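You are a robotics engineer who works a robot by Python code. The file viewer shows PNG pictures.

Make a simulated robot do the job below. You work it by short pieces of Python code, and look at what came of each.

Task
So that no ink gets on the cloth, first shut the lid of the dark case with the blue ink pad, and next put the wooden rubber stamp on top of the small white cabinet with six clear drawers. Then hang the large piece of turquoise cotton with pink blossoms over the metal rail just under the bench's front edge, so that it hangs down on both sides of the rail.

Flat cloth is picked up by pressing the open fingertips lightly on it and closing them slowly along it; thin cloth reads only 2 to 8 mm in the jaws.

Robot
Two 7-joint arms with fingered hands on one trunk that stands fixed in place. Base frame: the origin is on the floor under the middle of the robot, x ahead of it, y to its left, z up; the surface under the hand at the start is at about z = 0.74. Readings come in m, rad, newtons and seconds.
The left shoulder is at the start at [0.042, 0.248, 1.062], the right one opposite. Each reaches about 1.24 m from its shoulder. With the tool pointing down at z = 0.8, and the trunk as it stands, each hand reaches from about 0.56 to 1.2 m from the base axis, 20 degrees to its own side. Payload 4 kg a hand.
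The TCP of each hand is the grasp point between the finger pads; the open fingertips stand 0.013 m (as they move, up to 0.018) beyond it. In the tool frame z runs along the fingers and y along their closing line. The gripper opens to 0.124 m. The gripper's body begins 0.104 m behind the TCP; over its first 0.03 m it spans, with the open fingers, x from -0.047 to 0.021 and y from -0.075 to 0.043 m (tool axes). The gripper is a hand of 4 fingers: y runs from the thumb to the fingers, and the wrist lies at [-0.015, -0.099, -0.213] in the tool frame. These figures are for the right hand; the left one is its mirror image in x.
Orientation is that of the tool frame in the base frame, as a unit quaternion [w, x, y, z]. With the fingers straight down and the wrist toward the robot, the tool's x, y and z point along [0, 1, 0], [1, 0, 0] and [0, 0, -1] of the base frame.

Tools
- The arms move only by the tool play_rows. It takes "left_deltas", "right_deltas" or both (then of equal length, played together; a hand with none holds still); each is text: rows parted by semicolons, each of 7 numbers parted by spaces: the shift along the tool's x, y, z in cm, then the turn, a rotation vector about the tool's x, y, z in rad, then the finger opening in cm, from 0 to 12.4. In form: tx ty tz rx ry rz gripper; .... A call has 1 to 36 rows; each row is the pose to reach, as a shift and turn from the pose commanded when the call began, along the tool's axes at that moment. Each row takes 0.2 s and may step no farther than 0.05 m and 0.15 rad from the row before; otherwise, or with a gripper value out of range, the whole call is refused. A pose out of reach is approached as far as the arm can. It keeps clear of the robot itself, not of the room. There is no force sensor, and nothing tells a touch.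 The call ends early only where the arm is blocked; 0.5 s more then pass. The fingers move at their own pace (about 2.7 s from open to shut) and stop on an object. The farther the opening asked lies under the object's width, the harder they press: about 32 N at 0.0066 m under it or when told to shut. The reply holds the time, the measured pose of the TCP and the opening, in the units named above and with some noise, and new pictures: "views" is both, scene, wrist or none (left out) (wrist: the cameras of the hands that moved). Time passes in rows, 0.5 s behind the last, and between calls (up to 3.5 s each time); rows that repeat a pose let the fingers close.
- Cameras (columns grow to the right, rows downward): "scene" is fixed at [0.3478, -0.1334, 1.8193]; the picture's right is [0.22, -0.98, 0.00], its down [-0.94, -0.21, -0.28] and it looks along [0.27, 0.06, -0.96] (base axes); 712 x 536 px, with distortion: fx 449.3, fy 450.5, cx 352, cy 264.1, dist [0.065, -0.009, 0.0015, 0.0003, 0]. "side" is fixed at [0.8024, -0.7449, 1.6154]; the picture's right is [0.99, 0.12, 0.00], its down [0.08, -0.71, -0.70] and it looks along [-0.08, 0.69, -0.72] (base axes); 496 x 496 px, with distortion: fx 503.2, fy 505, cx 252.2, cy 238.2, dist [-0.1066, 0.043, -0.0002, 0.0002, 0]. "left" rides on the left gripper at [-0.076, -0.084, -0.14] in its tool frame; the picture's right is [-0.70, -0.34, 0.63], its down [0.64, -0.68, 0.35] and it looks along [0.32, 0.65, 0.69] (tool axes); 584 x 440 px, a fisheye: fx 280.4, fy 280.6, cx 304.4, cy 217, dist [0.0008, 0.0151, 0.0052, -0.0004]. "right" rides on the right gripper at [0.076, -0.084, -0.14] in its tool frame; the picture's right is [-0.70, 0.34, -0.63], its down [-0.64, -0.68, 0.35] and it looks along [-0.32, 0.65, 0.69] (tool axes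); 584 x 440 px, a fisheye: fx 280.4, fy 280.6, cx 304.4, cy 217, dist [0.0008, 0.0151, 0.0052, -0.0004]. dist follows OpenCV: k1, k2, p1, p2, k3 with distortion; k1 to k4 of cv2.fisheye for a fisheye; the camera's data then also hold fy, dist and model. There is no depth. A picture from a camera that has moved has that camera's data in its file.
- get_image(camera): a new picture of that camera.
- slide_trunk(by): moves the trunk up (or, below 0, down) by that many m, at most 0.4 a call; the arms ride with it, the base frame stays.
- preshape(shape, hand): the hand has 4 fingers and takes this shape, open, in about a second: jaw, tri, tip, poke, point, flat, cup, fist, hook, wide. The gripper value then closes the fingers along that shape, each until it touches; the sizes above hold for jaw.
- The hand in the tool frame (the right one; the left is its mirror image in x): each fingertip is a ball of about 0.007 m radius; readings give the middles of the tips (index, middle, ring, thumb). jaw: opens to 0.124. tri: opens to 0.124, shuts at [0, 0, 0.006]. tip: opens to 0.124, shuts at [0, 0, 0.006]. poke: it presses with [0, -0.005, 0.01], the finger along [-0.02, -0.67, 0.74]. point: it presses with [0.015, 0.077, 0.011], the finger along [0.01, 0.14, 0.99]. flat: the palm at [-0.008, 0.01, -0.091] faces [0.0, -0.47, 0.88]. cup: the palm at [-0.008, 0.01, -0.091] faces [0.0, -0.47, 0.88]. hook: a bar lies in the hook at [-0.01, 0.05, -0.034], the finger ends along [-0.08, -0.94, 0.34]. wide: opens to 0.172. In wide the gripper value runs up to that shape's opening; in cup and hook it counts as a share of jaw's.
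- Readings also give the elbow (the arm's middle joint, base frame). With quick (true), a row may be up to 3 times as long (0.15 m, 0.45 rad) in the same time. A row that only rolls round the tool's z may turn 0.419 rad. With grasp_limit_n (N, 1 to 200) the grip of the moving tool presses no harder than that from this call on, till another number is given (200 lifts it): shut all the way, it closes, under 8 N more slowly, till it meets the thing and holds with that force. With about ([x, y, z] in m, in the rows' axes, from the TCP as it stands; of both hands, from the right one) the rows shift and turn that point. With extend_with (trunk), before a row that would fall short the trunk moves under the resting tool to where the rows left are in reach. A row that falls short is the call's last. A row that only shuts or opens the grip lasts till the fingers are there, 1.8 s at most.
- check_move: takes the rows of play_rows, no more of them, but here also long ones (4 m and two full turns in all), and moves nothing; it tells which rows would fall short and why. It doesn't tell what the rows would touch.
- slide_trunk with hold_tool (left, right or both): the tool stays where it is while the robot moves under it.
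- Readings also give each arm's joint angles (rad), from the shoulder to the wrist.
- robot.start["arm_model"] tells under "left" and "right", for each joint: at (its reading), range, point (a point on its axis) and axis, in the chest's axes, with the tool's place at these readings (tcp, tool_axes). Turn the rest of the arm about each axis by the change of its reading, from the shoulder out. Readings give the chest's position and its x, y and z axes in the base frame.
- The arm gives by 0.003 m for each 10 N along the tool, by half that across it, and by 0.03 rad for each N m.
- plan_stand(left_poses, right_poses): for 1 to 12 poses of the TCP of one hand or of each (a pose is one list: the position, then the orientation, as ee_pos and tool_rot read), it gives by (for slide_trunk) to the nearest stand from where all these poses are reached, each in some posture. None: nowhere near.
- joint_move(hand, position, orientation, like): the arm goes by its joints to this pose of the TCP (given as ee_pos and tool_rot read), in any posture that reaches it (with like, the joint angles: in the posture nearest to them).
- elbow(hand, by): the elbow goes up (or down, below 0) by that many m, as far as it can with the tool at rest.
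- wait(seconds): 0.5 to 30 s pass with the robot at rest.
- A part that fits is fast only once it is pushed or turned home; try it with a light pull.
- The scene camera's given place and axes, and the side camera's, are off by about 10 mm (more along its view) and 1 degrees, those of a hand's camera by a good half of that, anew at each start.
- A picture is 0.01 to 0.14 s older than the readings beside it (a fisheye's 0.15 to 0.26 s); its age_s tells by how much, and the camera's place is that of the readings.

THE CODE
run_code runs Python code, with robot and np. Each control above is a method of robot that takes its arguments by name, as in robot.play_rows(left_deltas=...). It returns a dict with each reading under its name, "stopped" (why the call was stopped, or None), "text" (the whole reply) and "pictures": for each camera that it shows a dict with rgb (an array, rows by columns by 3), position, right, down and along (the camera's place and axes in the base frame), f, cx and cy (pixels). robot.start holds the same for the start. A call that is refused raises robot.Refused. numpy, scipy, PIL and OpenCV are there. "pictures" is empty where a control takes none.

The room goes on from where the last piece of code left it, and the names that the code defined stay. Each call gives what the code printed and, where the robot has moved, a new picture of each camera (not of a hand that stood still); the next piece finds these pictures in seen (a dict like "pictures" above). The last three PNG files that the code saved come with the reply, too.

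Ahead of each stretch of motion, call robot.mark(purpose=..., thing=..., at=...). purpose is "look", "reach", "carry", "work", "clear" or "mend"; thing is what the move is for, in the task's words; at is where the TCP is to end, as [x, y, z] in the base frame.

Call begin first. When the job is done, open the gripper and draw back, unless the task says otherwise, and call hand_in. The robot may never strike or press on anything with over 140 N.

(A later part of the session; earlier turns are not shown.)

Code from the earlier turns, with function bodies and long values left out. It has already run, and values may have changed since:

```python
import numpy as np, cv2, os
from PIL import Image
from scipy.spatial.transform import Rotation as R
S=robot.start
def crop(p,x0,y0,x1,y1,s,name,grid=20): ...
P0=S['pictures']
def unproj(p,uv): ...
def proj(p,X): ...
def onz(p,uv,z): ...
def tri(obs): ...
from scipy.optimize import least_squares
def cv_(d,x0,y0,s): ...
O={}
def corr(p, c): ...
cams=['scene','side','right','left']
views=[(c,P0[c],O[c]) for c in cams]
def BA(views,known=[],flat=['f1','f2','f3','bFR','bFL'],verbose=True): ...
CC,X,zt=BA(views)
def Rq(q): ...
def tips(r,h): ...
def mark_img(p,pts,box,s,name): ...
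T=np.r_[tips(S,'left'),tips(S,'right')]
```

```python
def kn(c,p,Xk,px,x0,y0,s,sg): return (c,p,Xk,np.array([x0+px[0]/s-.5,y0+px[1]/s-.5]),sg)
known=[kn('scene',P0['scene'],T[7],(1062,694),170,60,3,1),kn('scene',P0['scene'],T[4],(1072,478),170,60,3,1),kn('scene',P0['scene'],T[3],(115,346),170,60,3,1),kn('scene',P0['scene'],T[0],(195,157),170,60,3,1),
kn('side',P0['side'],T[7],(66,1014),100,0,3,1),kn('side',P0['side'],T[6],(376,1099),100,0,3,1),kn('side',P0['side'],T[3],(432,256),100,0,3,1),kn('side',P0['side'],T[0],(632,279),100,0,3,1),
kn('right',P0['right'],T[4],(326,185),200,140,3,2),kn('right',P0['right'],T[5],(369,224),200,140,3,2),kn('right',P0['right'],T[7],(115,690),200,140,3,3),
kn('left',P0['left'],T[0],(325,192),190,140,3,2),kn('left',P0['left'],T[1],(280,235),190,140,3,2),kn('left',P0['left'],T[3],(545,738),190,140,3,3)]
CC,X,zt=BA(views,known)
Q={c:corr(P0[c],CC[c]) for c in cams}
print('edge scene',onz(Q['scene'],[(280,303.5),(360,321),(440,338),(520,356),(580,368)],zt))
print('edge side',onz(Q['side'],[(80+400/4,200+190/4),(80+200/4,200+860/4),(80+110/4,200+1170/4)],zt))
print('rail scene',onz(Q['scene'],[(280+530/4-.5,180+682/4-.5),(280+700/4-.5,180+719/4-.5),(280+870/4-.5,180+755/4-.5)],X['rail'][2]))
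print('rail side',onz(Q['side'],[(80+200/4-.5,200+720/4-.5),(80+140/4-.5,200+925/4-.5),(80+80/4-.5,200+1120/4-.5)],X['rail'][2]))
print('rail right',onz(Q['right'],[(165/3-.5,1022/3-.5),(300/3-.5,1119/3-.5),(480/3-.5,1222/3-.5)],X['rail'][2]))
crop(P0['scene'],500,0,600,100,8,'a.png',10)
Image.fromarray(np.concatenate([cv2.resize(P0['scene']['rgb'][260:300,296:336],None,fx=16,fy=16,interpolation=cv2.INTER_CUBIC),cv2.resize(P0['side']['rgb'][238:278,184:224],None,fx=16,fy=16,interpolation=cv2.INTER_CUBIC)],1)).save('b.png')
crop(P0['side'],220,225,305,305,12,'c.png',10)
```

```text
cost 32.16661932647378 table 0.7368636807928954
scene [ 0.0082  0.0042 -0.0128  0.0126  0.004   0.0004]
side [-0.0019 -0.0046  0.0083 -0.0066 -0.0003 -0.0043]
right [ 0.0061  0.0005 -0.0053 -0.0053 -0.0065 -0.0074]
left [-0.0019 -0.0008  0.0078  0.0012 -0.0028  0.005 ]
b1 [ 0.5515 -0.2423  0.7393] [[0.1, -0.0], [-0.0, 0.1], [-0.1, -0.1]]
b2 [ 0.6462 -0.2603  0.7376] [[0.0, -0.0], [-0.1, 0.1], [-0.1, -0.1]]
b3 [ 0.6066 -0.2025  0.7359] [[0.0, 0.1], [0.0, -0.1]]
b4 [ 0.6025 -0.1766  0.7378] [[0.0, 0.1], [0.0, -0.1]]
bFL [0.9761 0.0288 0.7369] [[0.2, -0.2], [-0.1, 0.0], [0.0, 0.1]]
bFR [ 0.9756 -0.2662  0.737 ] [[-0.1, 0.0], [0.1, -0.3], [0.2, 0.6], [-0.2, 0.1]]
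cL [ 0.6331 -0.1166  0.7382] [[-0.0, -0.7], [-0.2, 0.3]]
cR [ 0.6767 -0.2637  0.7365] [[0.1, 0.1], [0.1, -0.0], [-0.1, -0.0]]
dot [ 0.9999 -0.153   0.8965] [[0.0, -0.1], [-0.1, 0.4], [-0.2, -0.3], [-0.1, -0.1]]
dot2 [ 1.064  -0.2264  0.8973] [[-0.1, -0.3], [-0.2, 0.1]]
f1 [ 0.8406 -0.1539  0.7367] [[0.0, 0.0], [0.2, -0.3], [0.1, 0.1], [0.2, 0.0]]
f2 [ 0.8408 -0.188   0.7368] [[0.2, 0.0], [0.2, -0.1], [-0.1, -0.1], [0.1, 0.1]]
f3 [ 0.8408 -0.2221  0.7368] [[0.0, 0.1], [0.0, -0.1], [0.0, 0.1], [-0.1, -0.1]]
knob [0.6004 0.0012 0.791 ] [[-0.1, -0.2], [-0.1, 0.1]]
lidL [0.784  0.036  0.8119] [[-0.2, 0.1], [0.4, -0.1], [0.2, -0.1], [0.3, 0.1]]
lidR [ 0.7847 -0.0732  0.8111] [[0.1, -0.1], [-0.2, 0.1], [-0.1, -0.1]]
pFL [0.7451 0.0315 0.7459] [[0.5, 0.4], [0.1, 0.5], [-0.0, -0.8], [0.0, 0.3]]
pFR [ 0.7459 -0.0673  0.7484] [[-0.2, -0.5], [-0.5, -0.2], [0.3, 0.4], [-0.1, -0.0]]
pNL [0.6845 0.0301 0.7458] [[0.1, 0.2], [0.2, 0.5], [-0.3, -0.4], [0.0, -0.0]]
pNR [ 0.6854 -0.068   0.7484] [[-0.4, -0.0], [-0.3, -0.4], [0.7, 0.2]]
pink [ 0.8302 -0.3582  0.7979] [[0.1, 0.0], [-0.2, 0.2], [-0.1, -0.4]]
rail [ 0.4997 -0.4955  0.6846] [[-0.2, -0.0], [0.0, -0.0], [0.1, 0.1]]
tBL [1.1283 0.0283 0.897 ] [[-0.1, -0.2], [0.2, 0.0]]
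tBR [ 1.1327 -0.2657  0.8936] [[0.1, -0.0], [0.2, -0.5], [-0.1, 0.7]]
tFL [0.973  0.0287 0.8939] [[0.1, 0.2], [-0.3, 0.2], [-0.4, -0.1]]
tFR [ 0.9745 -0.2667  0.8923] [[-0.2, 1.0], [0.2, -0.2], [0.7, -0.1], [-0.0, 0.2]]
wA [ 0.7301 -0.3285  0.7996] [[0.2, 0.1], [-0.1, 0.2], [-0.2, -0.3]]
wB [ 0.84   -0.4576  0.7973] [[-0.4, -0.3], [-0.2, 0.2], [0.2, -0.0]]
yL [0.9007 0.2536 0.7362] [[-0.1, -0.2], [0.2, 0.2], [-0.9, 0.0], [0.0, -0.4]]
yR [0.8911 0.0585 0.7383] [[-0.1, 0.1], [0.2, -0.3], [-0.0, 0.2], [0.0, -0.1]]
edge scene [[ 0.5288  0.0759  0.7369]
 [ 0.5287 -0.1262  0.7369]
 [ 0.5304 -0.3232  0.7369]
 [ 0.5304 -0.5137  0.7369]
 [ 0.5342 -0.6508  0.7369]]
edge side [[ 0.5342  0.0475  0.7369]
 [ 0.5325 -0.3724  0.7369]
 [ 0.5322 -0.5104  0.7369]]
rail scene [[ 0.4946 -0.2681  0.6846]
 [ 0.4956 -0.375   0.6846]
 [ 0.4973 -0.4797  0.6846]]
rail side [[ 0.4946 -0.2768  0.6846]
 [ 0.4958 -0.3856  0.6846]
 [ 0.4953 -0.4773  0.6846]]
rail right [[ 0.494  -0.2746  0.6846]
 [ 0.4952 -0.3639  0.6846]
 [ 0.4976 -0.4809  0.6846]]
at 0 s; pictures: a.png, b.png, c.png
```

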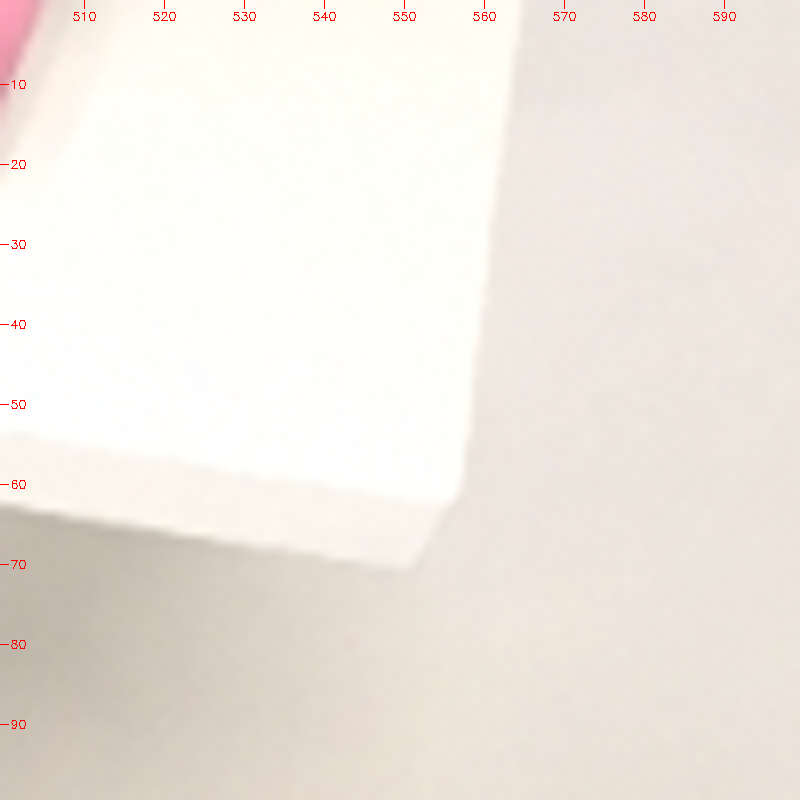

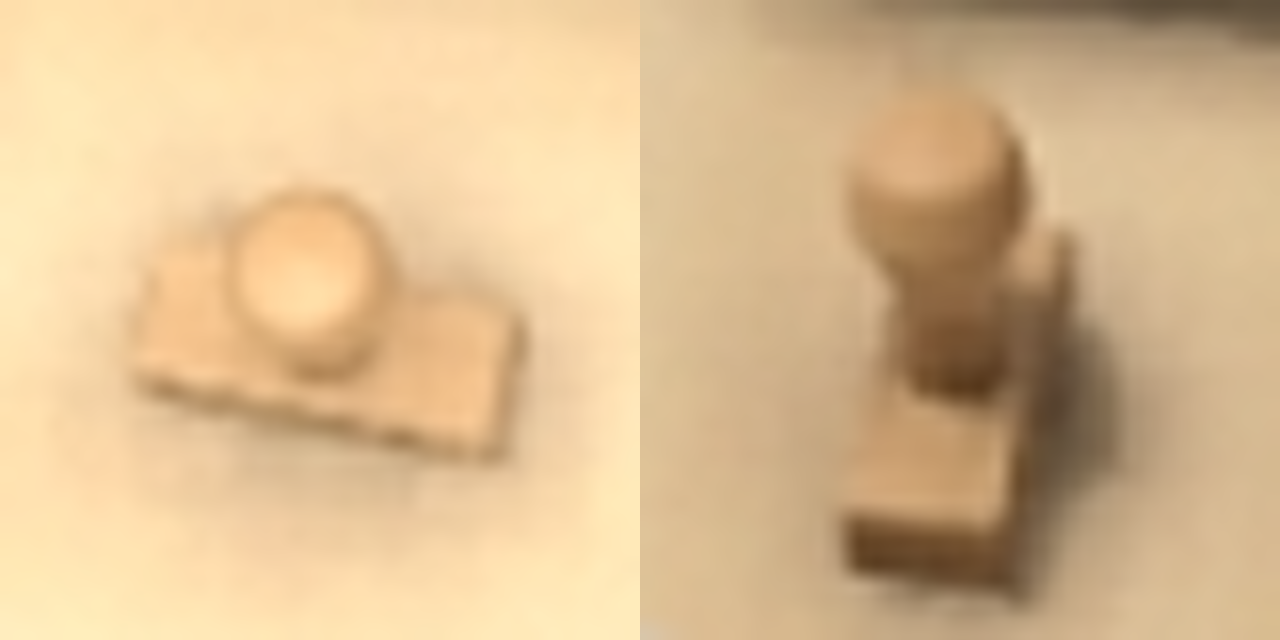

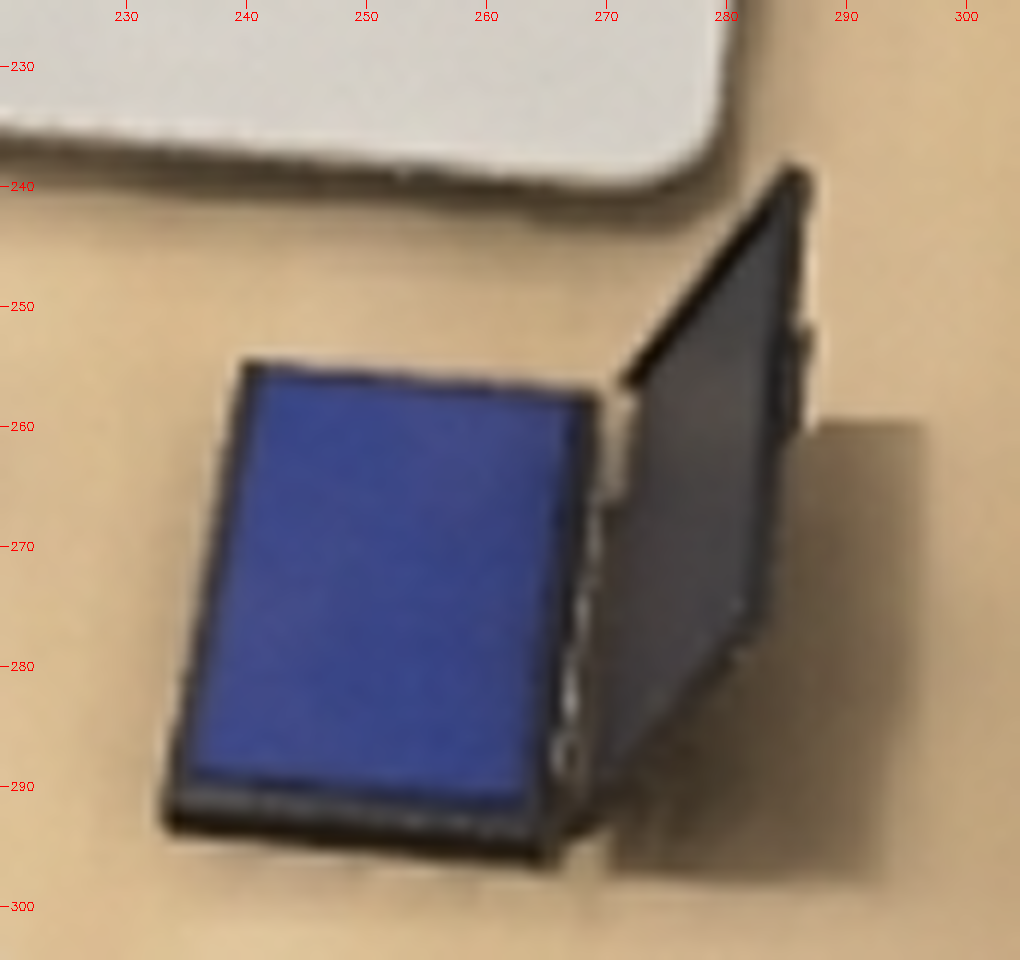

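```python
print('shelf top',tri([(Q['scene'],(556.5,62)),(Q['side'],(316+328/4-.5,190+159/4-.5))]))
print('shelf bottom',tri([(Q['scene'],(551,70.5)),(Q['side'],(316+314/4-.5,190+210/4-.5))]))
sc=lambda x,y:(296+x/16-.5,260+y/16-.5); sd=lambda x,y:(184+(x-640)/16-.5,238+y/16-.5)
print('stamp NR top',tri([(Q['scene'],sc(490,447)),(Q['side'],sd(843,510))]))
print('stamp FR top',tri([(Q['scene'],sc(515,303)),(Q['side'],sd(1003,525))]))
print('stamp FL top',tri([(Q['scene'],sc(162,238)),(Q['side'],sd(1063,225))]))
print('stamp NL',onz(Q['scene'],[sc(128,368)],.752))
print('stamp bottom',onz(Q['side'],[sd(848,572),sd(1020,595)],zt))
print('knob centre',tri([(Q['scene'],sc(308,272)),(Q['side'],sd(936,183))]))
print('knob top',tri([(Q['scene'],sc(305,262)),(Q['side'],sd(932,150))]))
print('knob dia',180/16/503*np.linalg.norm(X['knob']-Q['side']['position']),'neck',108/16/503*np.linalg.norm(X['knob']-Q['side']['position']))
s12=lambda x,y:(220+x/12-.5,225+y/12-.5)
print('hinge',tri([(Q['scene'],(280+235/4-.5,180+191/4-.5)),(Q['side'],s12(580,640))]))
print('lid bottom L',tri([(Q['scene'],(280+149/4-.5,180+170/4-.5)),(Q['side'],s12(625,385)),(Q['left'],(324+757/4-.5,978/4-.5))]))
print('base NL',tri([(Q['scene'],(280+124/4-.5,180+280/4-.5)),(Q['side'],s12(243,360)),(Q['left'],(324+870/4-.5,1122/4-.5))]))
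print('base bottom',onz(Q['side'],[s12(163,830),s12(555,866)],zt))
print('scale',onz(Q['scene'],[(297,213),(279,294),(213,280),(236,202)],.755))
print('bowl',onz(Q['scene'],[(468,307),(509,309),(490,328),(488,288)],.775))
print('cloth',onz(Q['scene'],[(363,322),(429,335)],zt))
print('cloth tipR',tri([(Q['scene'],(280+611/4-.5,180+662/4-.5)),(Q['side'],(80+216/4-.5,200+770/4-.5)),(Q['right'],(237/3-.5,1038/3-.5))]))
crop(P0['scene'],350,265,450,365,10,'a.png',10)
crop(P0['right'],0,190,130,360,7,'b.png',10)
crop(P0['side'],115,310,225,410,9,'c.png',10)
```

```text
shelf top (array([ 0.9081, -0.3471,  1.2375]), [array([-0. , -0.5]), array([-0.5,  0.4])])
shelf bottom (array([ 0.9085, -0.347 ,  1.2181]), [array([-0. , -0.3]), array([-0.4,  0.3])])
stamp NR top (array([ 0.5894, -0.0274,  0.7525]), [array([-0. , -0.1]), array([-0.1,  0.1])])
stamp FR top (array([ 0.6123, -0.026 ,  0.7514]), [array([0. , 0.1]), array([ 0.1, -0.1])])
stamp FL top (array([0.6106, 0.0299, 0.7522]), [array([0., 0.]), array([ 0., -0.])])
stamp NL [[0.5894 0.0301 0.752 ]]
stamp bottom [[ 0.5887 -0.0255  0.7369]
 [ 0.6136 -0.0266  0.7369]]
knob centre (array([0.6004, 0.001 , 0.7911]), [array([0. , 0.1]), array([ 0.1, -0.1])])
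knob top (array([0.6002, 0.0009, 0.7977]), [array([0. , 0.1]), array([ 0.1, -0. ])])
knob dia 0.025089518996873856 neck 0.015053711398124312
hinge (array([ 0.7523, -0.0213,  0.7418]), [array([0.3, 0.8]), array([ 0.8, -0.5])])
lid bottom L (array([0.7541, 0.0356, 0.749 ]), [array([ 0.4, -0.1]), array([ 0.4, -0.2]), array([0.3, 0.9])])
base NL (array([0.6797, 0.0355, 0.7447]), [array([-0.1, -0.3]), array([0.2, 0.2]), array([0.5, 0.5])])
base bottom [[ 0.6794 -0.0725  0.7369]
 [ 0.7511 -0.0719  0.7369]]
scale [[0.7645 0.0912 0.755 ]
 [0.5479 0.0808 0.755 ]
 [0.5475 0.2477 0.755 ]
 [0.7599 0.2527 0.755 ]]
bowl [[ 0.6106 -0.3702  0.775 ]
 [ 0.6269 -0.4647  0.775 ]
 [ 0.5724 -0.4268  0.775 ]
 [ 0.6669 -0.4103  0.775 ]]
cloth [[ 0.5279 -0.1339  0.7369]
 [ 0.5317 -0.2962  0.7369]]
cloth tipR (array([ 0.5152, -0.3122,  0.7042]), [array([-0.1, -0.2]), array([-0.6,  0.1]), array([ 0.2, -0.5])])
at 0 s; pictures: a.png, b.png, c.png
```

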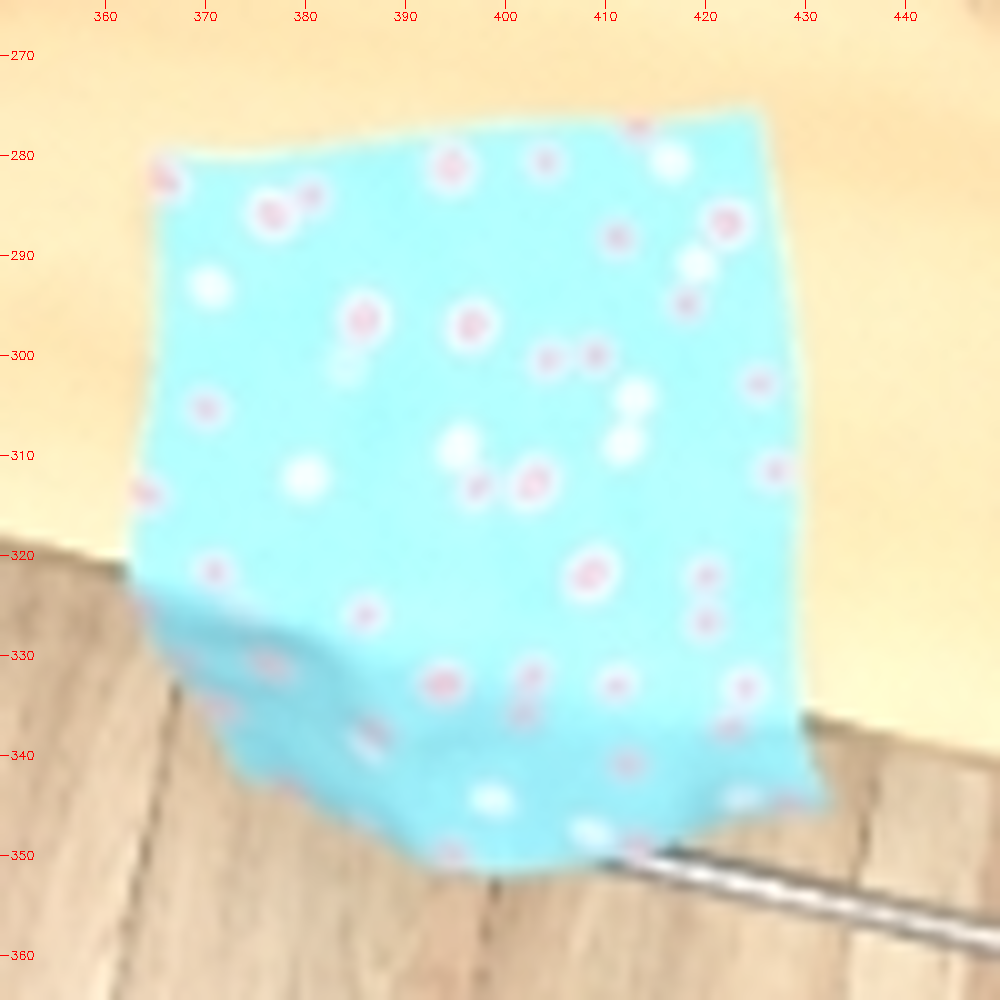

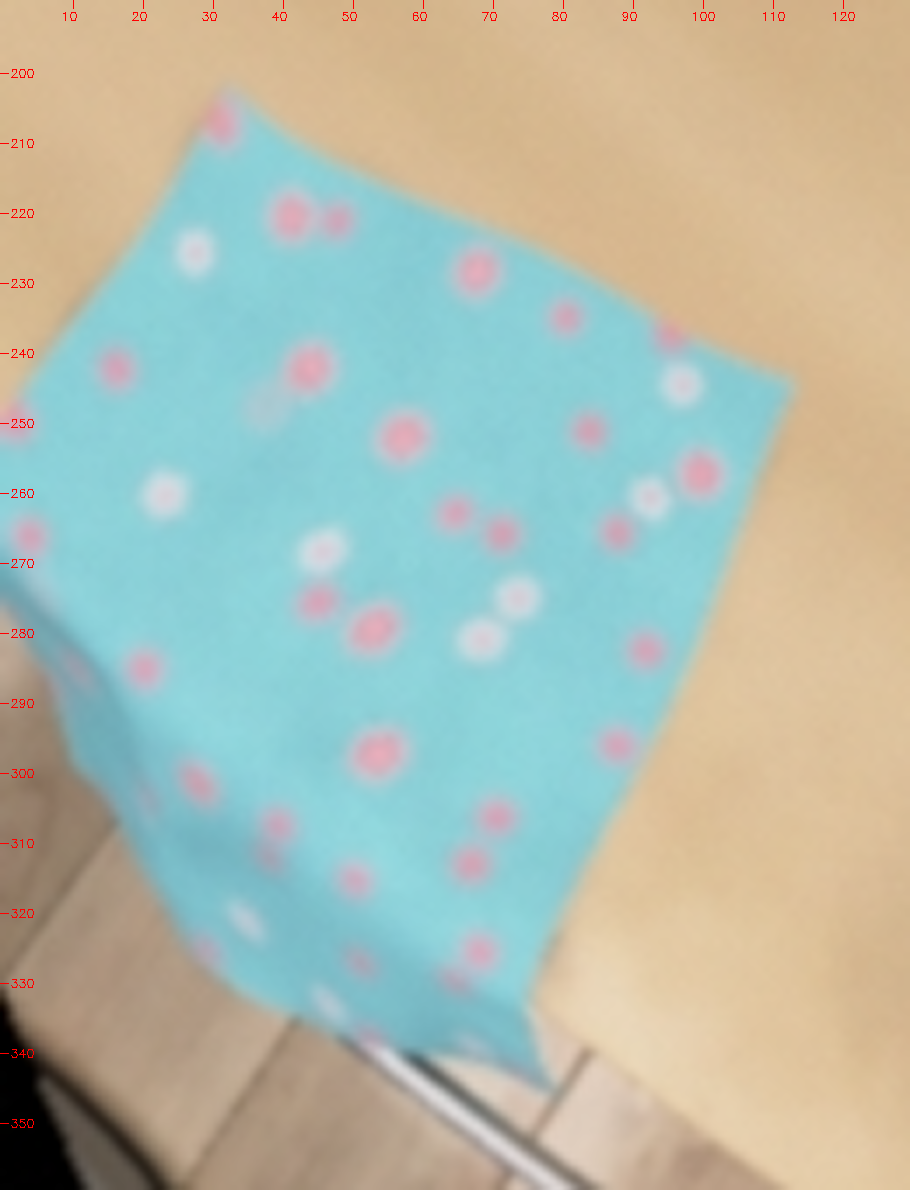

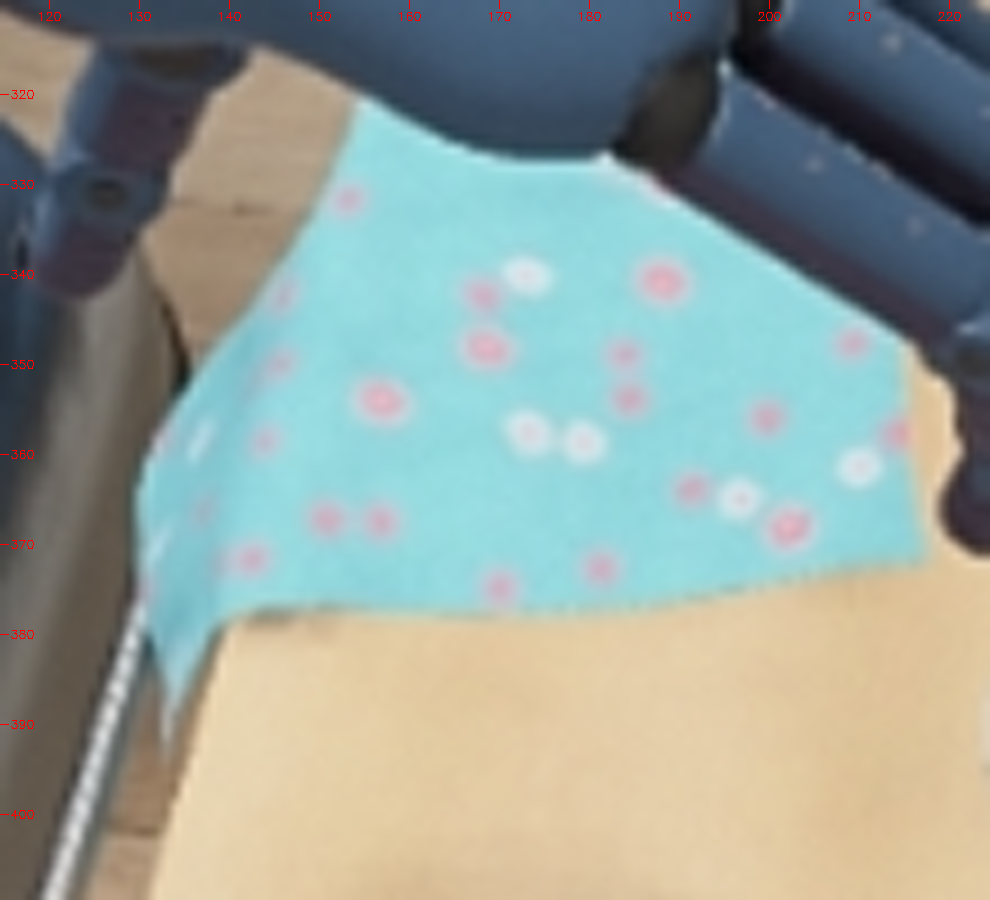

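```python
from scipy.spatial.transform import Slerp
from scipy.interpolate import CubicSpline, PchipInterpolator
R0=R.from_matrix(np.array([[0,1,0],[1,0,0],[0,0,-1.]]).T)
def ori(pitch=0,yaw=0,roll=0):
    # pitch>0: fingers point forward; yaw about base z; roll about base x
    return R.from_euler('z',yaw,degrees=True)*R.from_euler('x',roll,degrees=True)*R.from_euler('y',-pitch,degrees=True)*R0
def qw(r): q=r.as_quat(); return [float(q[3]),float(q[0]),float(q[1]),float(q[2])]
cmd={h:(np.array(S[h+'_ee_pos']),Rq(S[h+'_tool_rot']),12.4) for h in('left','right')}
def rows(h,poses,frm=None):
    p0,r0,_=frm or cmd[h];out=[]
    for p,r,g in poses:
        t=r0.inv().apply(np.array(p)-p0)*100;w=(r0.inv()*r).as_rotvec()
        out.append(' '.join('%.3f'%v for v in t)+' '+' '.join('%.4f'%v for v in w)+' %.2f'%g)
    return '; '.join(out)
def ease(n,a=.3):
    t=np.linspace(0,1,401);v=np.minimum(1,np.minimum(t/a,(1-t)/a))+.05;s=np.r_[0,np.cumsum(v[1:]+v[:-1])];s/=s[-1]
    return np.interp(np.arange(1,n+1)/n,t,s)
def bez(ctrl,u):
    P=[np.array(c,float) for c in ctrl]
    while len(P)>1: P=[(1-u)*a+u*b for a,b in zip(P[:-1],P[1:])]
    return P[0]
def path(frm,ctrl,r1,g1,n,rspan=(0,1),gspan=(0,1),a=.3):
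    p0,r0,g0=frm;c=[p0]+list(ctrl);us=np.linspace(0,1,200);pts=np.array([bez(c,u) for u in us])
    L=np.r_[0,np.cumsum(np.linalg.norm(np.diff(pts,axis=0),axis=1))]+us*1e-9;out=[]
    sl=Slerp([0,1],R.concatenate([r0,r1]))
    for i,s in enumerate(ease(n,a)):
        p=bez(c,np.interp(s*L[-1],L,us));f=np.clip((s-rspan[0])/(rspan[1]-rspan[0]),0,1);k=np.clip(((i+1)/n-gspan[0])/(gspan[1]-gspan[0]),0,1)
        out.append((p,sl(f),g0+(g1-g0)*k))
    return out
last=S
def show(r,hs):
    print('t',r['time_s'],'stopped',r['stopped'])
    for h in hs:
        print(h,'pos',np.array(r[h+'_ee_pos']),'err',np.array(r[h+'_ee_pos'])-cmd[h][0],'roterr',(Rq(r[h+'_tool_rot'])*cmd[h][1].inv()).as_rotvec(),'grip',r[h+'_grip_width'])
        print(' tips',tips(r,h).round(4).tolist(),'\n tool tips',r[h+'_fingertips'],'\n elbow',r[h+'_elbow'],'q',r[h+'_joint angles'])
def play(left=None,right=None,**kw):
    global last
    a={}
    if left:a['left_deltas']=rows('left',left)
    if right:a['right_deltas']=rows('right',right)
    r=robot.play_rows(**a,**kw);last=r
    hs=[]
    for h,ps in(('left',left),('right',right)):
        if ps: cmd[h]=ps[-1];hs.append(h)
    show(r,hs)
    if r['stopped']: print(r['text'])
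    return r
def check(h,poses):
    r=robot.check_move(**{h+'_deltas':rows(h,poses)});print(r['text'])
check('left',[((0.77,-.04,.86),ori(),6.5),((0.77,-.04,.80),ori(),6.5),((0.66,-.04,.77),ori(),6.5),((0.62,0,.85),ori(10),6.5),((0.60,0,.793),ori(15),6.5),((0.62,0,.9),ori(15),6.5),((0.9,-.04,.98),ori(15),6.5),((1.03,-.05,.951),ori(15),6.5),((.8,.1,1.0),ori(15),6.5)])
check('right',[((0.63,-.2,.86),ori(0,-14),6.5),((0.63,-.2,.75),ori(0,-14),6.5),((0.6,-.25,.92),ori(0,0),6.5),((0.515,-.345,.9),ori(0),6.5),((0.515,-.345,.76),ori(0),6.5),((0.43,-.345,.70),ori(0),6.5),((0.45,-.345,.65),ori(0),6.5)])
```

```text
every row is in reach
left fingertips at the last pose, as now bent (base frame): [[0.867, 0.093, 1.014], [0.867, 0.11, 1.014], [0.866, 0.127, 1.019], [0.732, 0.101, 0.982]]
right hand would fall short: row 6, 7 (row 6: joint 4 at its end (1 is at the shoulder); short by 0.077 m and 0.0 rad; another posture of the arm reaches the last pose; with extend_with the robot looks for a place from which the rows are in reach)
right fingertips at the last pose, as now bent (base frame): [[0.517, -0.337, 0.647], [0.517, -0.354, 0.647], [0.518, -0.371, 0.652], [0.379, -0.345, 0.651]]
at 0 s; pictures: scene, side
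```

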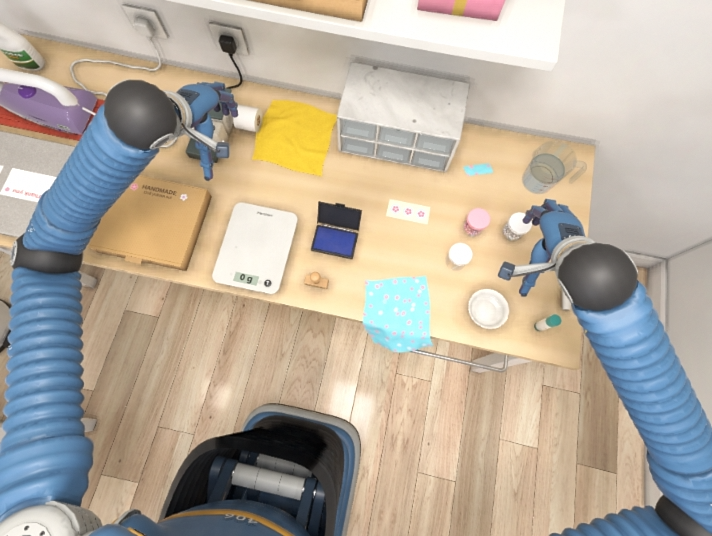

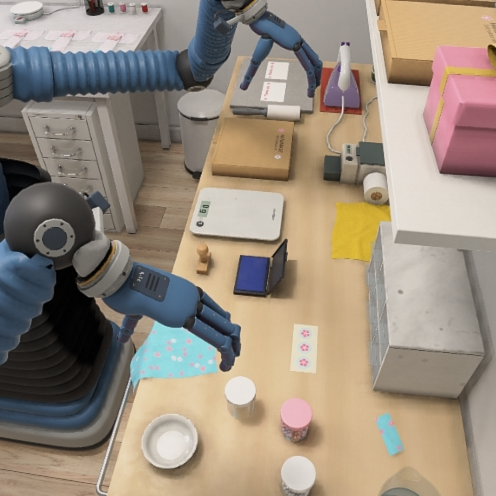

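```python
robot.mark(purpose='reach',thing='lid of the dark ink pad case',at=[0.767,-0.038,0.845])
ps=path(cmd['left'],[(0.76,-0.03,0.98),(0.767,-0.038,0.845)],ori(),6.5,14,gspan=(0,.7))
r=play(left=ps)
```

```text
t 3.8 stopped None
left pos [ 0.7661 -0.0349  0.8472] err [-0.0009  0.0031  0.0022] roterr [0.0014 0.0014 0.    ] grip 0.0656
 tips [[0.8053, -0.0434, 0.8424], [0.806, -0.0263, 0.8415], [0.8064, -0.0102, 0.8474], [0.7242, -0.0354, 0.8416]] 
 tool tips [[-0.0085, 0.0392, 0.0047], [0.0086, 0.0399, 0.0057], [0.0247, 0.0403, -0.0002], [-0.0005, -0.0419, 0.0057]] 
 elbow [0.5163, 0.4214, 0.93] q [1.433, 0.405, -1.204, 1.813, 0.728, -1.665, 1.201]
at 4 s; pictures: scene, left, side
```

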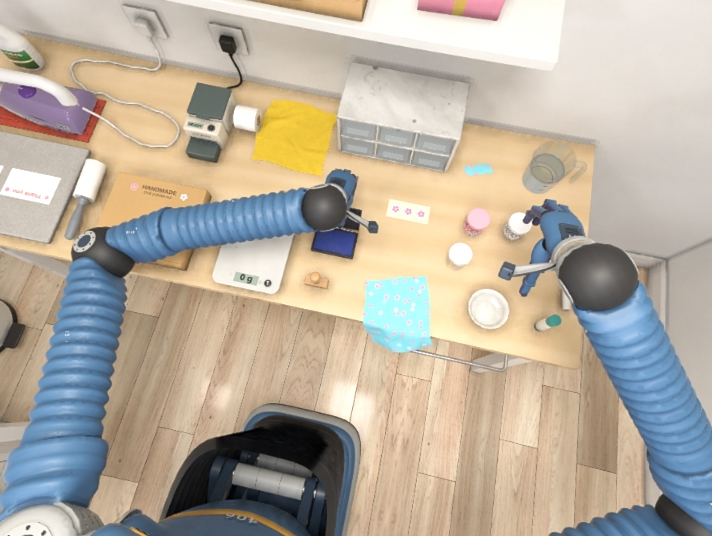

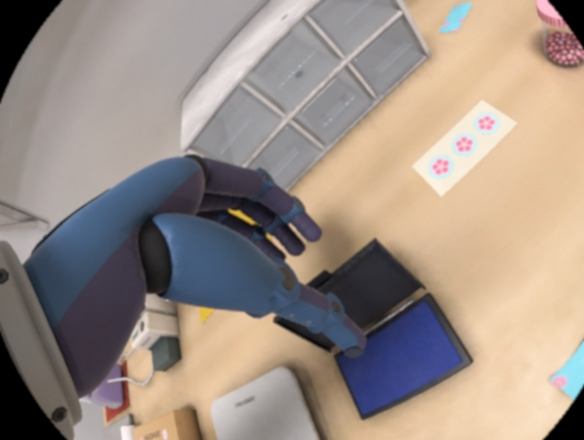

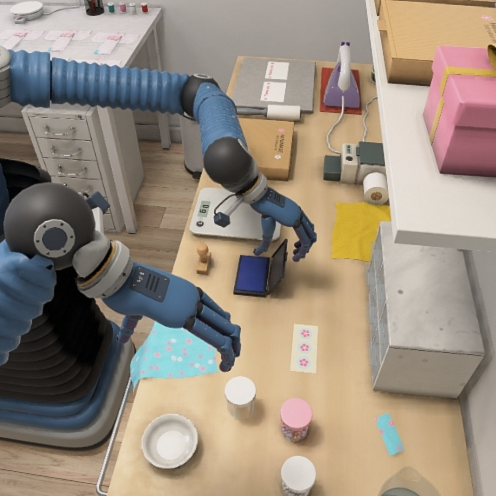

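```python
g=robot.get_image(camera='left');print(g.keys());print(g['text'])
P1=g['pictures']['left'] if 'pictures' in g else g
print(P1['position'],seen['left']['position'])
q=corr(P1,CC['left'])
pts=np.array([X[n] for n in['f1','f2','f3','lidL','lidR','pFR','pNL','pNR','bFR','cL']])
mark_img(q,np.r_[pts,tips(last,'left')],(260,30,584,440),3,'a.png')
crop(P1,260,30,584,440,3,'b.png')
mark_img(corr(seen['side'],CC['side']),tips(last,'left'),(220,180,330,310),8,'c.png');
```

```text
dict_keys(['stopped', 'text', 'taken', 'pictures'])
taken
[ 0.682  -0.1113  0.9864] [ 0.682  -0.1113  0.9864]
at 4 s; pictures: a.png, b.png, c.png
```

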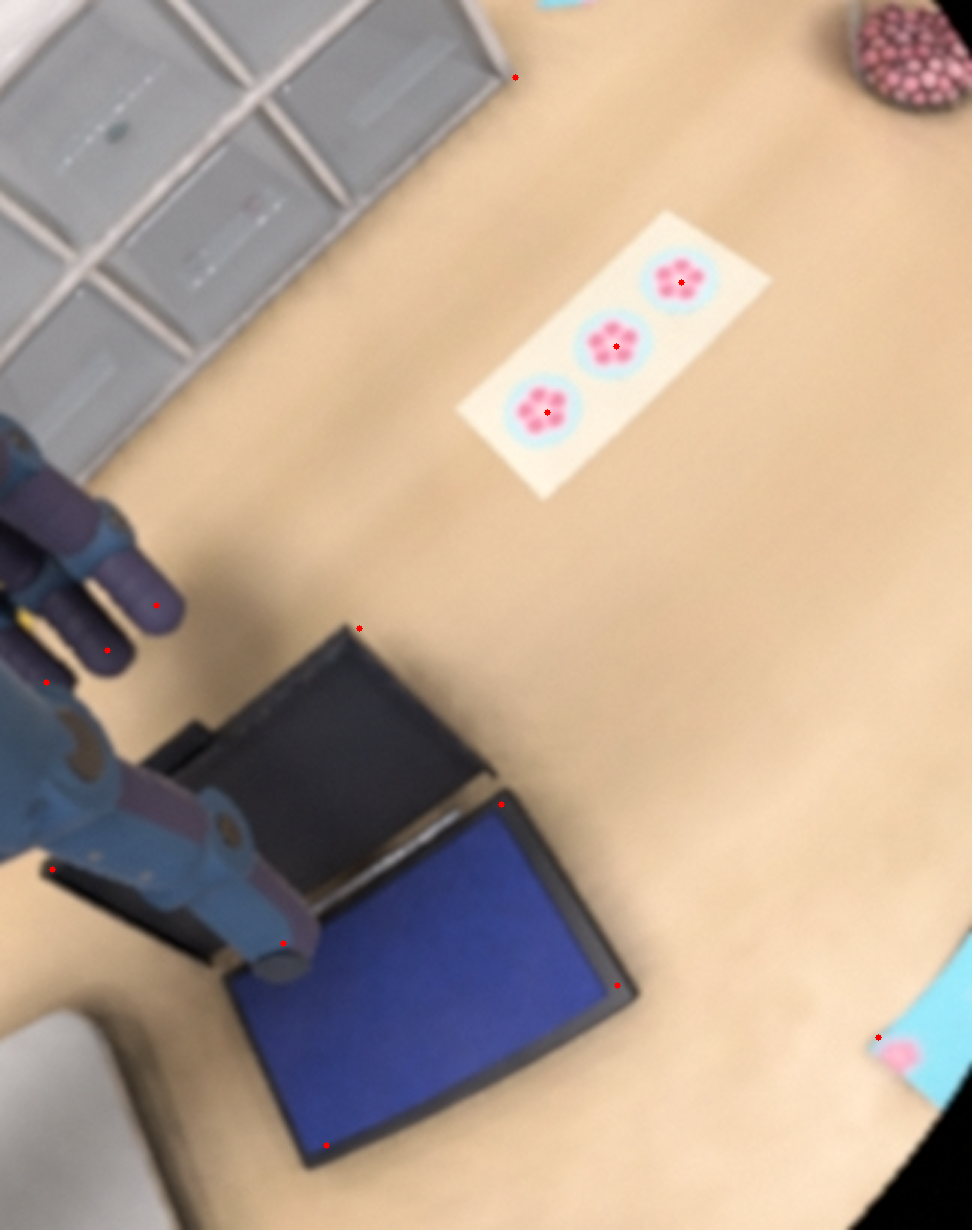

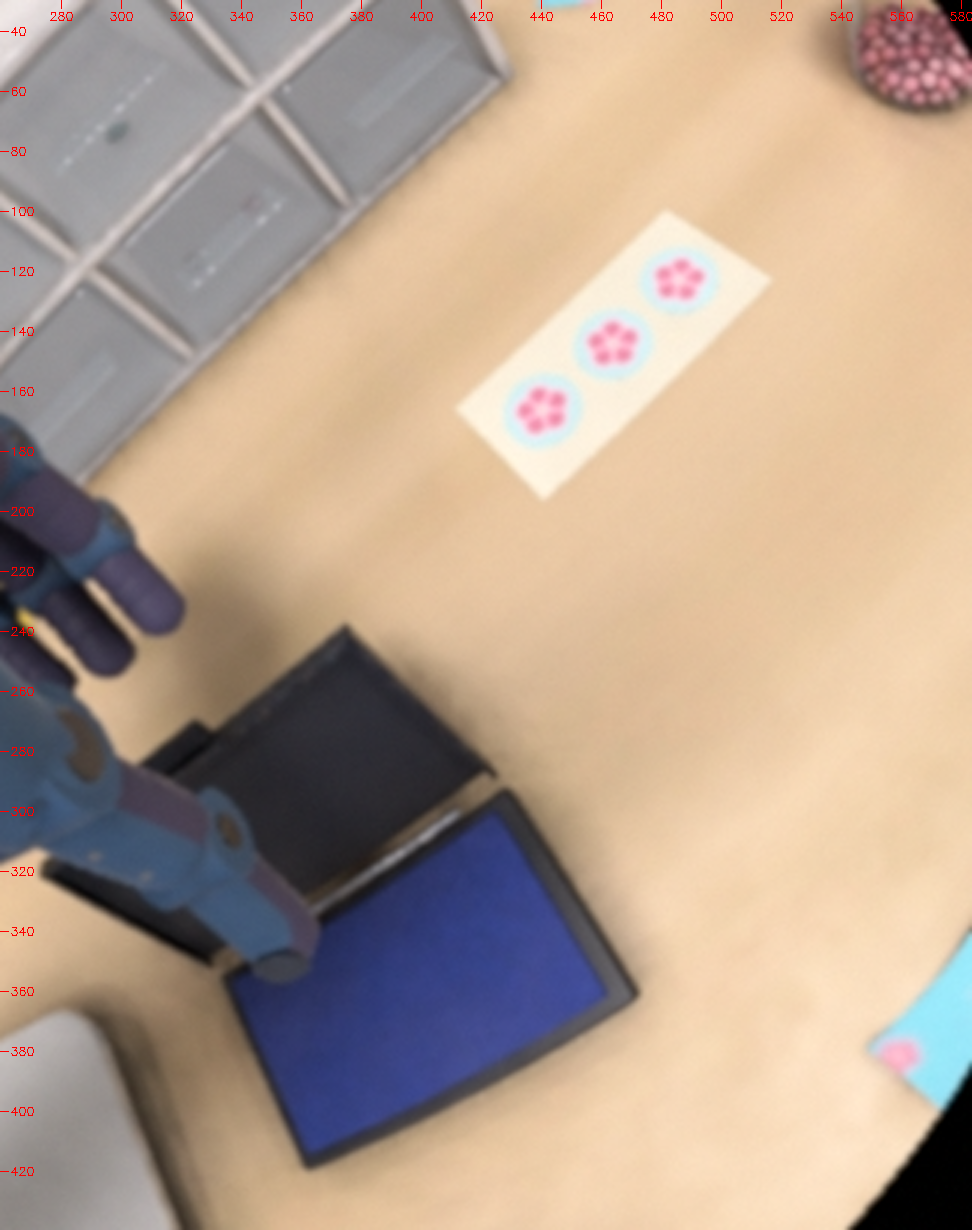

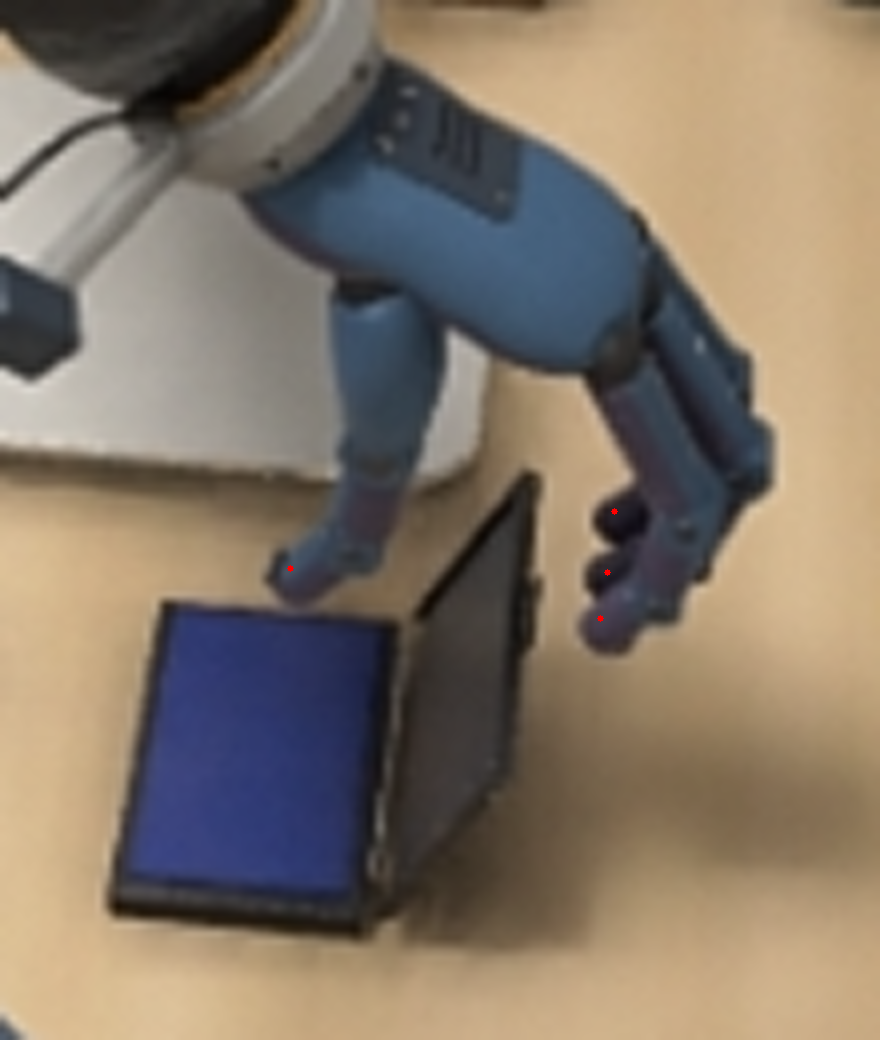

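```python
O1=cv_(dict(f1=(542,410),f2=(612,343),f3=(679,279),lidL=(41,872),lidR=(347,624),pFR=(493,806),pNL=(313,1156),pNR=(608,992),bFR=(511,77),cL=(868,1048)),260,30,3)
views.append(('left',P1,O1))
T1=tips(last,'left')
known+= [kn('side',seen['side'],T1[0],(607,627),220,180,8,1),kn('side',seen['side'],T1[2],(620,518),220,180,8,1),kn('side',seen['side'],T1[3],(297,577),220,180,8,1),
 kn('left',P1,T1[0],(159,608),260,30,3,1.5),kn('left',P1,T1[1],(108,651),260,30,3,1.5)]
CC,X,zt=BA(views,known)
Q={c:corr(P0[c],CC[c]) for c in cams};q=corr(P1,CC['left'])
s3=lambda x,y:(260+x/3-.5,30+y/3-.5)
print('hinge R end',tri([(q,s3(457,815)),(Q['scene'],(280+290/4-.5,180+202/4-.5))]))
print('base NL',tri([(q,s3(308,1168)),(Q['side'],s12(243,360)),(Q['left'],(324+870/4-.5,1122/4-.5))]))
print('base NR bottom',tri([(q,s3(638,995)),(Q['side'],s12(163,830))]))
print('knob centre',tri([(Q['scene'],sc(308,272)),(Q['side'],sd(936,183))]))
```

```text
cost 45.58645012958563 table 0.7416635981196005
scene [ 0.0079  0.005  -0.0104  0.0143  0.0037  0.0022]
side [-0.0017 -0.0009  0.011  -0.0007 -0.0011 -0.0048]
right [ 0.0069  0.0002 -0.006  -0.004  -0.0093 -0.004 ]
left [-0.001  -0.0004  0.0073  0.0045 -0.0029  0.0032]
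b1 [ 0.5518 -0.2407  0.7425] [[0.0, 0.0], [-0.0, 0.0], [-0.0, -0.1]]
b2 [ 0.6461 -0.2587  0.7409] [[0.0, -0.0], [-0.1, 0.1], [-0.0, -0.1]]
b3 [ 0.6066 -0.2012  0.7397] [[0.0, 0.1], [0.0, -0.1]]
b4 [ 0.6025 -0.1754  0.7418] [[0.0, 0.1], [0.0, -0.1]]
bFL [0.9741 0.0281 0.7419] [[0.2, -0.1], [-0.1, 0.2], [-0.1, 0.1]]
bFR [ 0.9734 -0.2648  0.7416] [[-0.2, -0.0], [0.1, -0.4], [0.3, 0.5], [-0.2, 0.3], [0.1, -0.2]]
cL [ 0.6329 -0.1141  0.7401] [[-0.8, -0.5], [-0.6, 0.3], [0.1, -0.3]]
cR [ 0.6764 -0.2622  0.7398] [[0.1, 0.1], [0.1, -0.0], [-0.1, -0.0]]
dot [ 0.9978 -0.1529  0.8997] [[0.0, -0.1], [-0.1, 0.3], [-0.3, -0.2], [-0.1, -0.2]]
dot2 [ 1.0615 -0.2261  0.9002] [[-0.0, -0.2], [-0.1, 0.1]]
f1 [ 0.8394 -0.1535  0.7416] [[0.1, -0.0], [0.3, -0.3], [0.2, 0.1], [0.2, -0.1], [0.0, 0.2]]
f2 [ 0.8396 -0.1874  0.7417] [[0.3, -0.1], [0.3, -0.1], [0.1, -0.1], [0.2, 0.0], [0.0, 0.2]]
f3 [ 0.8394 -0.2213  0.7416] [[0.2, 0.0], [0.0, -0.2], [0.2, 0.1], [0.1, -0.1], [-0.1, 0.2]]
knob [0.6004 0.0012 0.7954] [[-0.0, -0.1], [-0.1, 0.0]]
lidL [0.7828 0.0355 0.8164] [[-0.2, 0.3], [0.3, -0.1], [-0.0, 0.2], [0.3, 0.3], [-0.2, -0.3]]
lidR [ 0.7842 -0.0732  0.8158] [[0.2, -0.4], [0.0, -0.1], [-0.2, -0.5], [0.2, 0.4]]
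pFL [0.7444 0.0309 0.7515] [[0.5, 0.3], [0.2, 0.4], [-0.0, -0.8], [0.1, 0.4]]
pFR [ 0.7454 -0.0669  0.7532] [[-0.1, -0.7], [-0.4, -0.3], [0.4, 0.3], [-0.2, 0.0], [0.1, 0.1]]
pNL [0.6838 0.03   0.7526] [[0.0, 0.1], [0.1, -0.0], [-0.7, -0.8], [0.3, 0.4], [0.3, -0.6]]
pNR [ 0.6852 -0.0669  0.7521] [[-0.7, -0.0], [-0.1, -0.5], [0.6, 0.2], [0.1, 0.0]]
pink [ 0.8292 -0.3566  0.8007] [[0.1, -0.0], [-0.2, 0.2], [-0.1, -0.4]]
rail [ 0.5003 -0.4926  0.6869] [[-0.2, -0.1], [-0.2, 0.0], [0.1, -0.1]]
tBL [1.1263 0.0273 0.8998] [[-0.1, -0.1], [0.1, 0.0]]
tBR [ 1.1296 -0.2653  0.8968] [[0.2, 0.1], [0.2, -0.6], [-0.1, 0.8]]
tFL [0.9709 0.0281 0.8974] [[-0.0, 0.3], [-0.4, 0.3], [-0.6, -0.3]]
tFR [ 0.9726 -0.2661  0.8953] [[-0.1, 0.9], [0.2, -0.3], [0.7, -0.1], [0.0, 0.3]]
wA [ 0.7297 -0.327   0.8022] [[0.2, 0.0], [-0.1, 0.2], [-0.2, -0.3]]
wB [ 0.8389 -0.4555  0.7998] [[-0.5, -0.3], [-0.3, 0.2], [0.2, -0.1]]
yL [0.8981 0.2502 0.744 ] [[0.1, -0.1], [0.0, 0.3], [-1.0, 0.1], [-0.3, -0.5]]
yR [0.8891 0.0575 0.7443] [[-0.1, 0.1], [0.2, -0.3], [-0.1, 0.3], [-0.0, -0.2]]
hinge R end (array([ 0.7489, -0.0576,  0.758 ]), [array([-0.7, -0.2]), array([0.1, 0.2])])
base NL (array([0.6801, 0.035 , 0.7507]), [array([0. , 0.4]), array([0.6, 0. ]), array([0.5, 0.4])])
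base NR bottom (array([ 0.6793, -0.0713,  0.7405]), [array([0.4, 0.5]), array([ 0.2, -0. ])])
knob centre (array([0.6004, 0.001 , 0.7955]), [array([0.1, 0.2]), array([ 0.2, -0.1])])
at 4 s; pictures: none, as the robot has not moved
```

```python
cmd['left']=(np.array(last['left_ee_pos']),cmd['left'][1],6.5)
H=np.array([.751,.751]);rr=.056;off=.0125
tp=[(.8055,.835),(.804,.821),(.801,.808),(.793,.800)]
for th in np.radians([110,99,88,76,64,52,40,29,19,11,5,1.5,0]):
    tp.append(H+rr*np.array([-np.cos(th),np.sin(th)])+off*np.array([np.sin(th),np.cos(th)]))
ps=[(np.array([t[0]-.0395,-.037,t[1]+.0052]),ori(),6.5) for t in tp]
print(np.array([p[0] for p in ps]))
robot.mark(purpose='work',thing='shut the lid of the dark ink pad case',at=ps[-1][0].tolist())
r=play(left=ps)
```

```text
[[ 0.766  -0.037   0.8402]
 [ 0.7645 -0.037   0.8262]
 [ 0.7615 -0.037   0.8132]
 [ 0.7535 -0.037   0.8052]
 [ 0.7424 -0.037   0.8045]
 [ 0.7326 -0.037   0.8096]
 [ 0.722  -0.037   0.8126]
 [ 0.7101 -0.037   0.8136]
 [ 0.6982 -0.037   0.812 ]
 [ 0.6869 -0.037   0.808 ]
 [ 0.6766 -0.037   0.8018]
 [ 0.6686 -0.037   0.7943]
 [ 0.6626 -0.037   0.7863]
 [ 0.6589 -0.037   0.7792]
 [ 0.6568 -0.037   0.7735]
 [ 0.6558 -0.037   0.7702]
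 [ 0.6555 -0.037   0.7687]]
t 7.6 stopped None
left pos [ 0.6551 -0.0372  0.7688] err [-0.0004 -0.0002  0.0001] roterr [-0.0014 -0.0071  0.0028] grip 0.0661
 tips [[0.6962, -0.045, 0.7649], [0.6958, -0.0287, 0.7651], [0.6953, -0.0124, 0.7692], [0.6132, -0.0378, 0.7628]] 
 tool tips [[-0.0079, 0.041, 0.0042], [0.0084, 0.0407, 0.004], [0.0247, 0.0403, -0.0002], [-0.0005, -0.0419, 0.0057]] 
 elbow [0.4863, 0.4431, 0.8755] q [1.307, 0.45, -1.279, 2.056, 0.611, -1.737, 1.37]
at 8 s; pictures: scene, left, side
```

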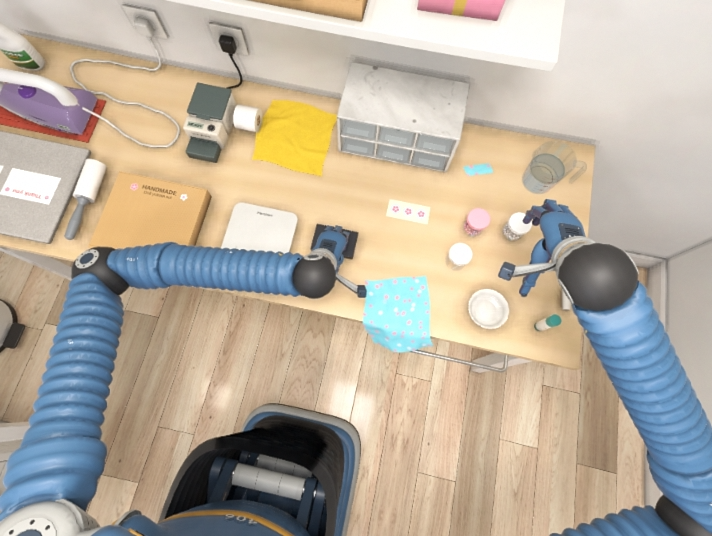

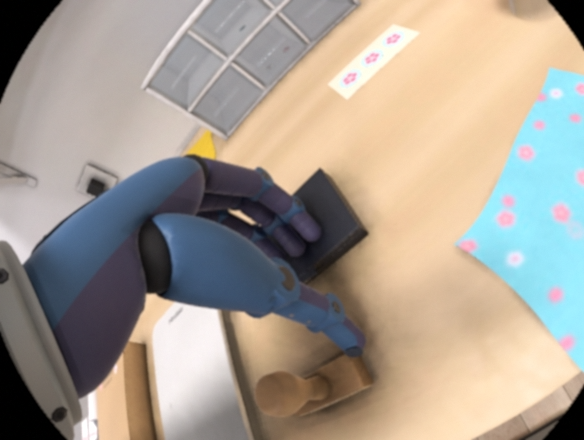

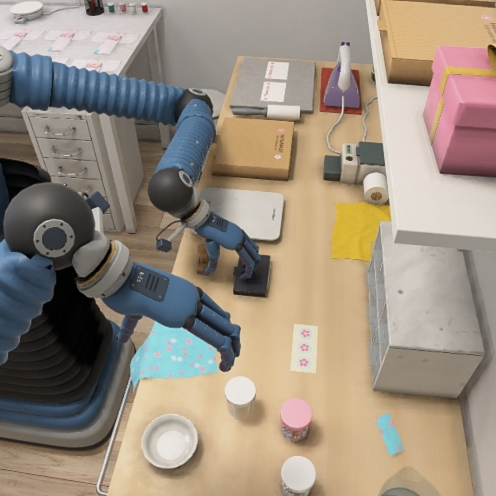

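```python
P2=seen['left'];q2=corr(P2,CC['left'])
crop(P2,230,150,410,430,5,'a.png',10)
crop(seen['side'],185,225,295,305,10,'b.png',10)
mark_img(q2,np.r_[[X['knob'],X['f1'],X['f2'],X['f3'],X['cL'],X['cR'],X['b3'],X['b4']],tips(last,'left')],(230,0,584,440),3,'c.png');
```

```text
at 8 s; pictures: a.png, b.png, c.png
```

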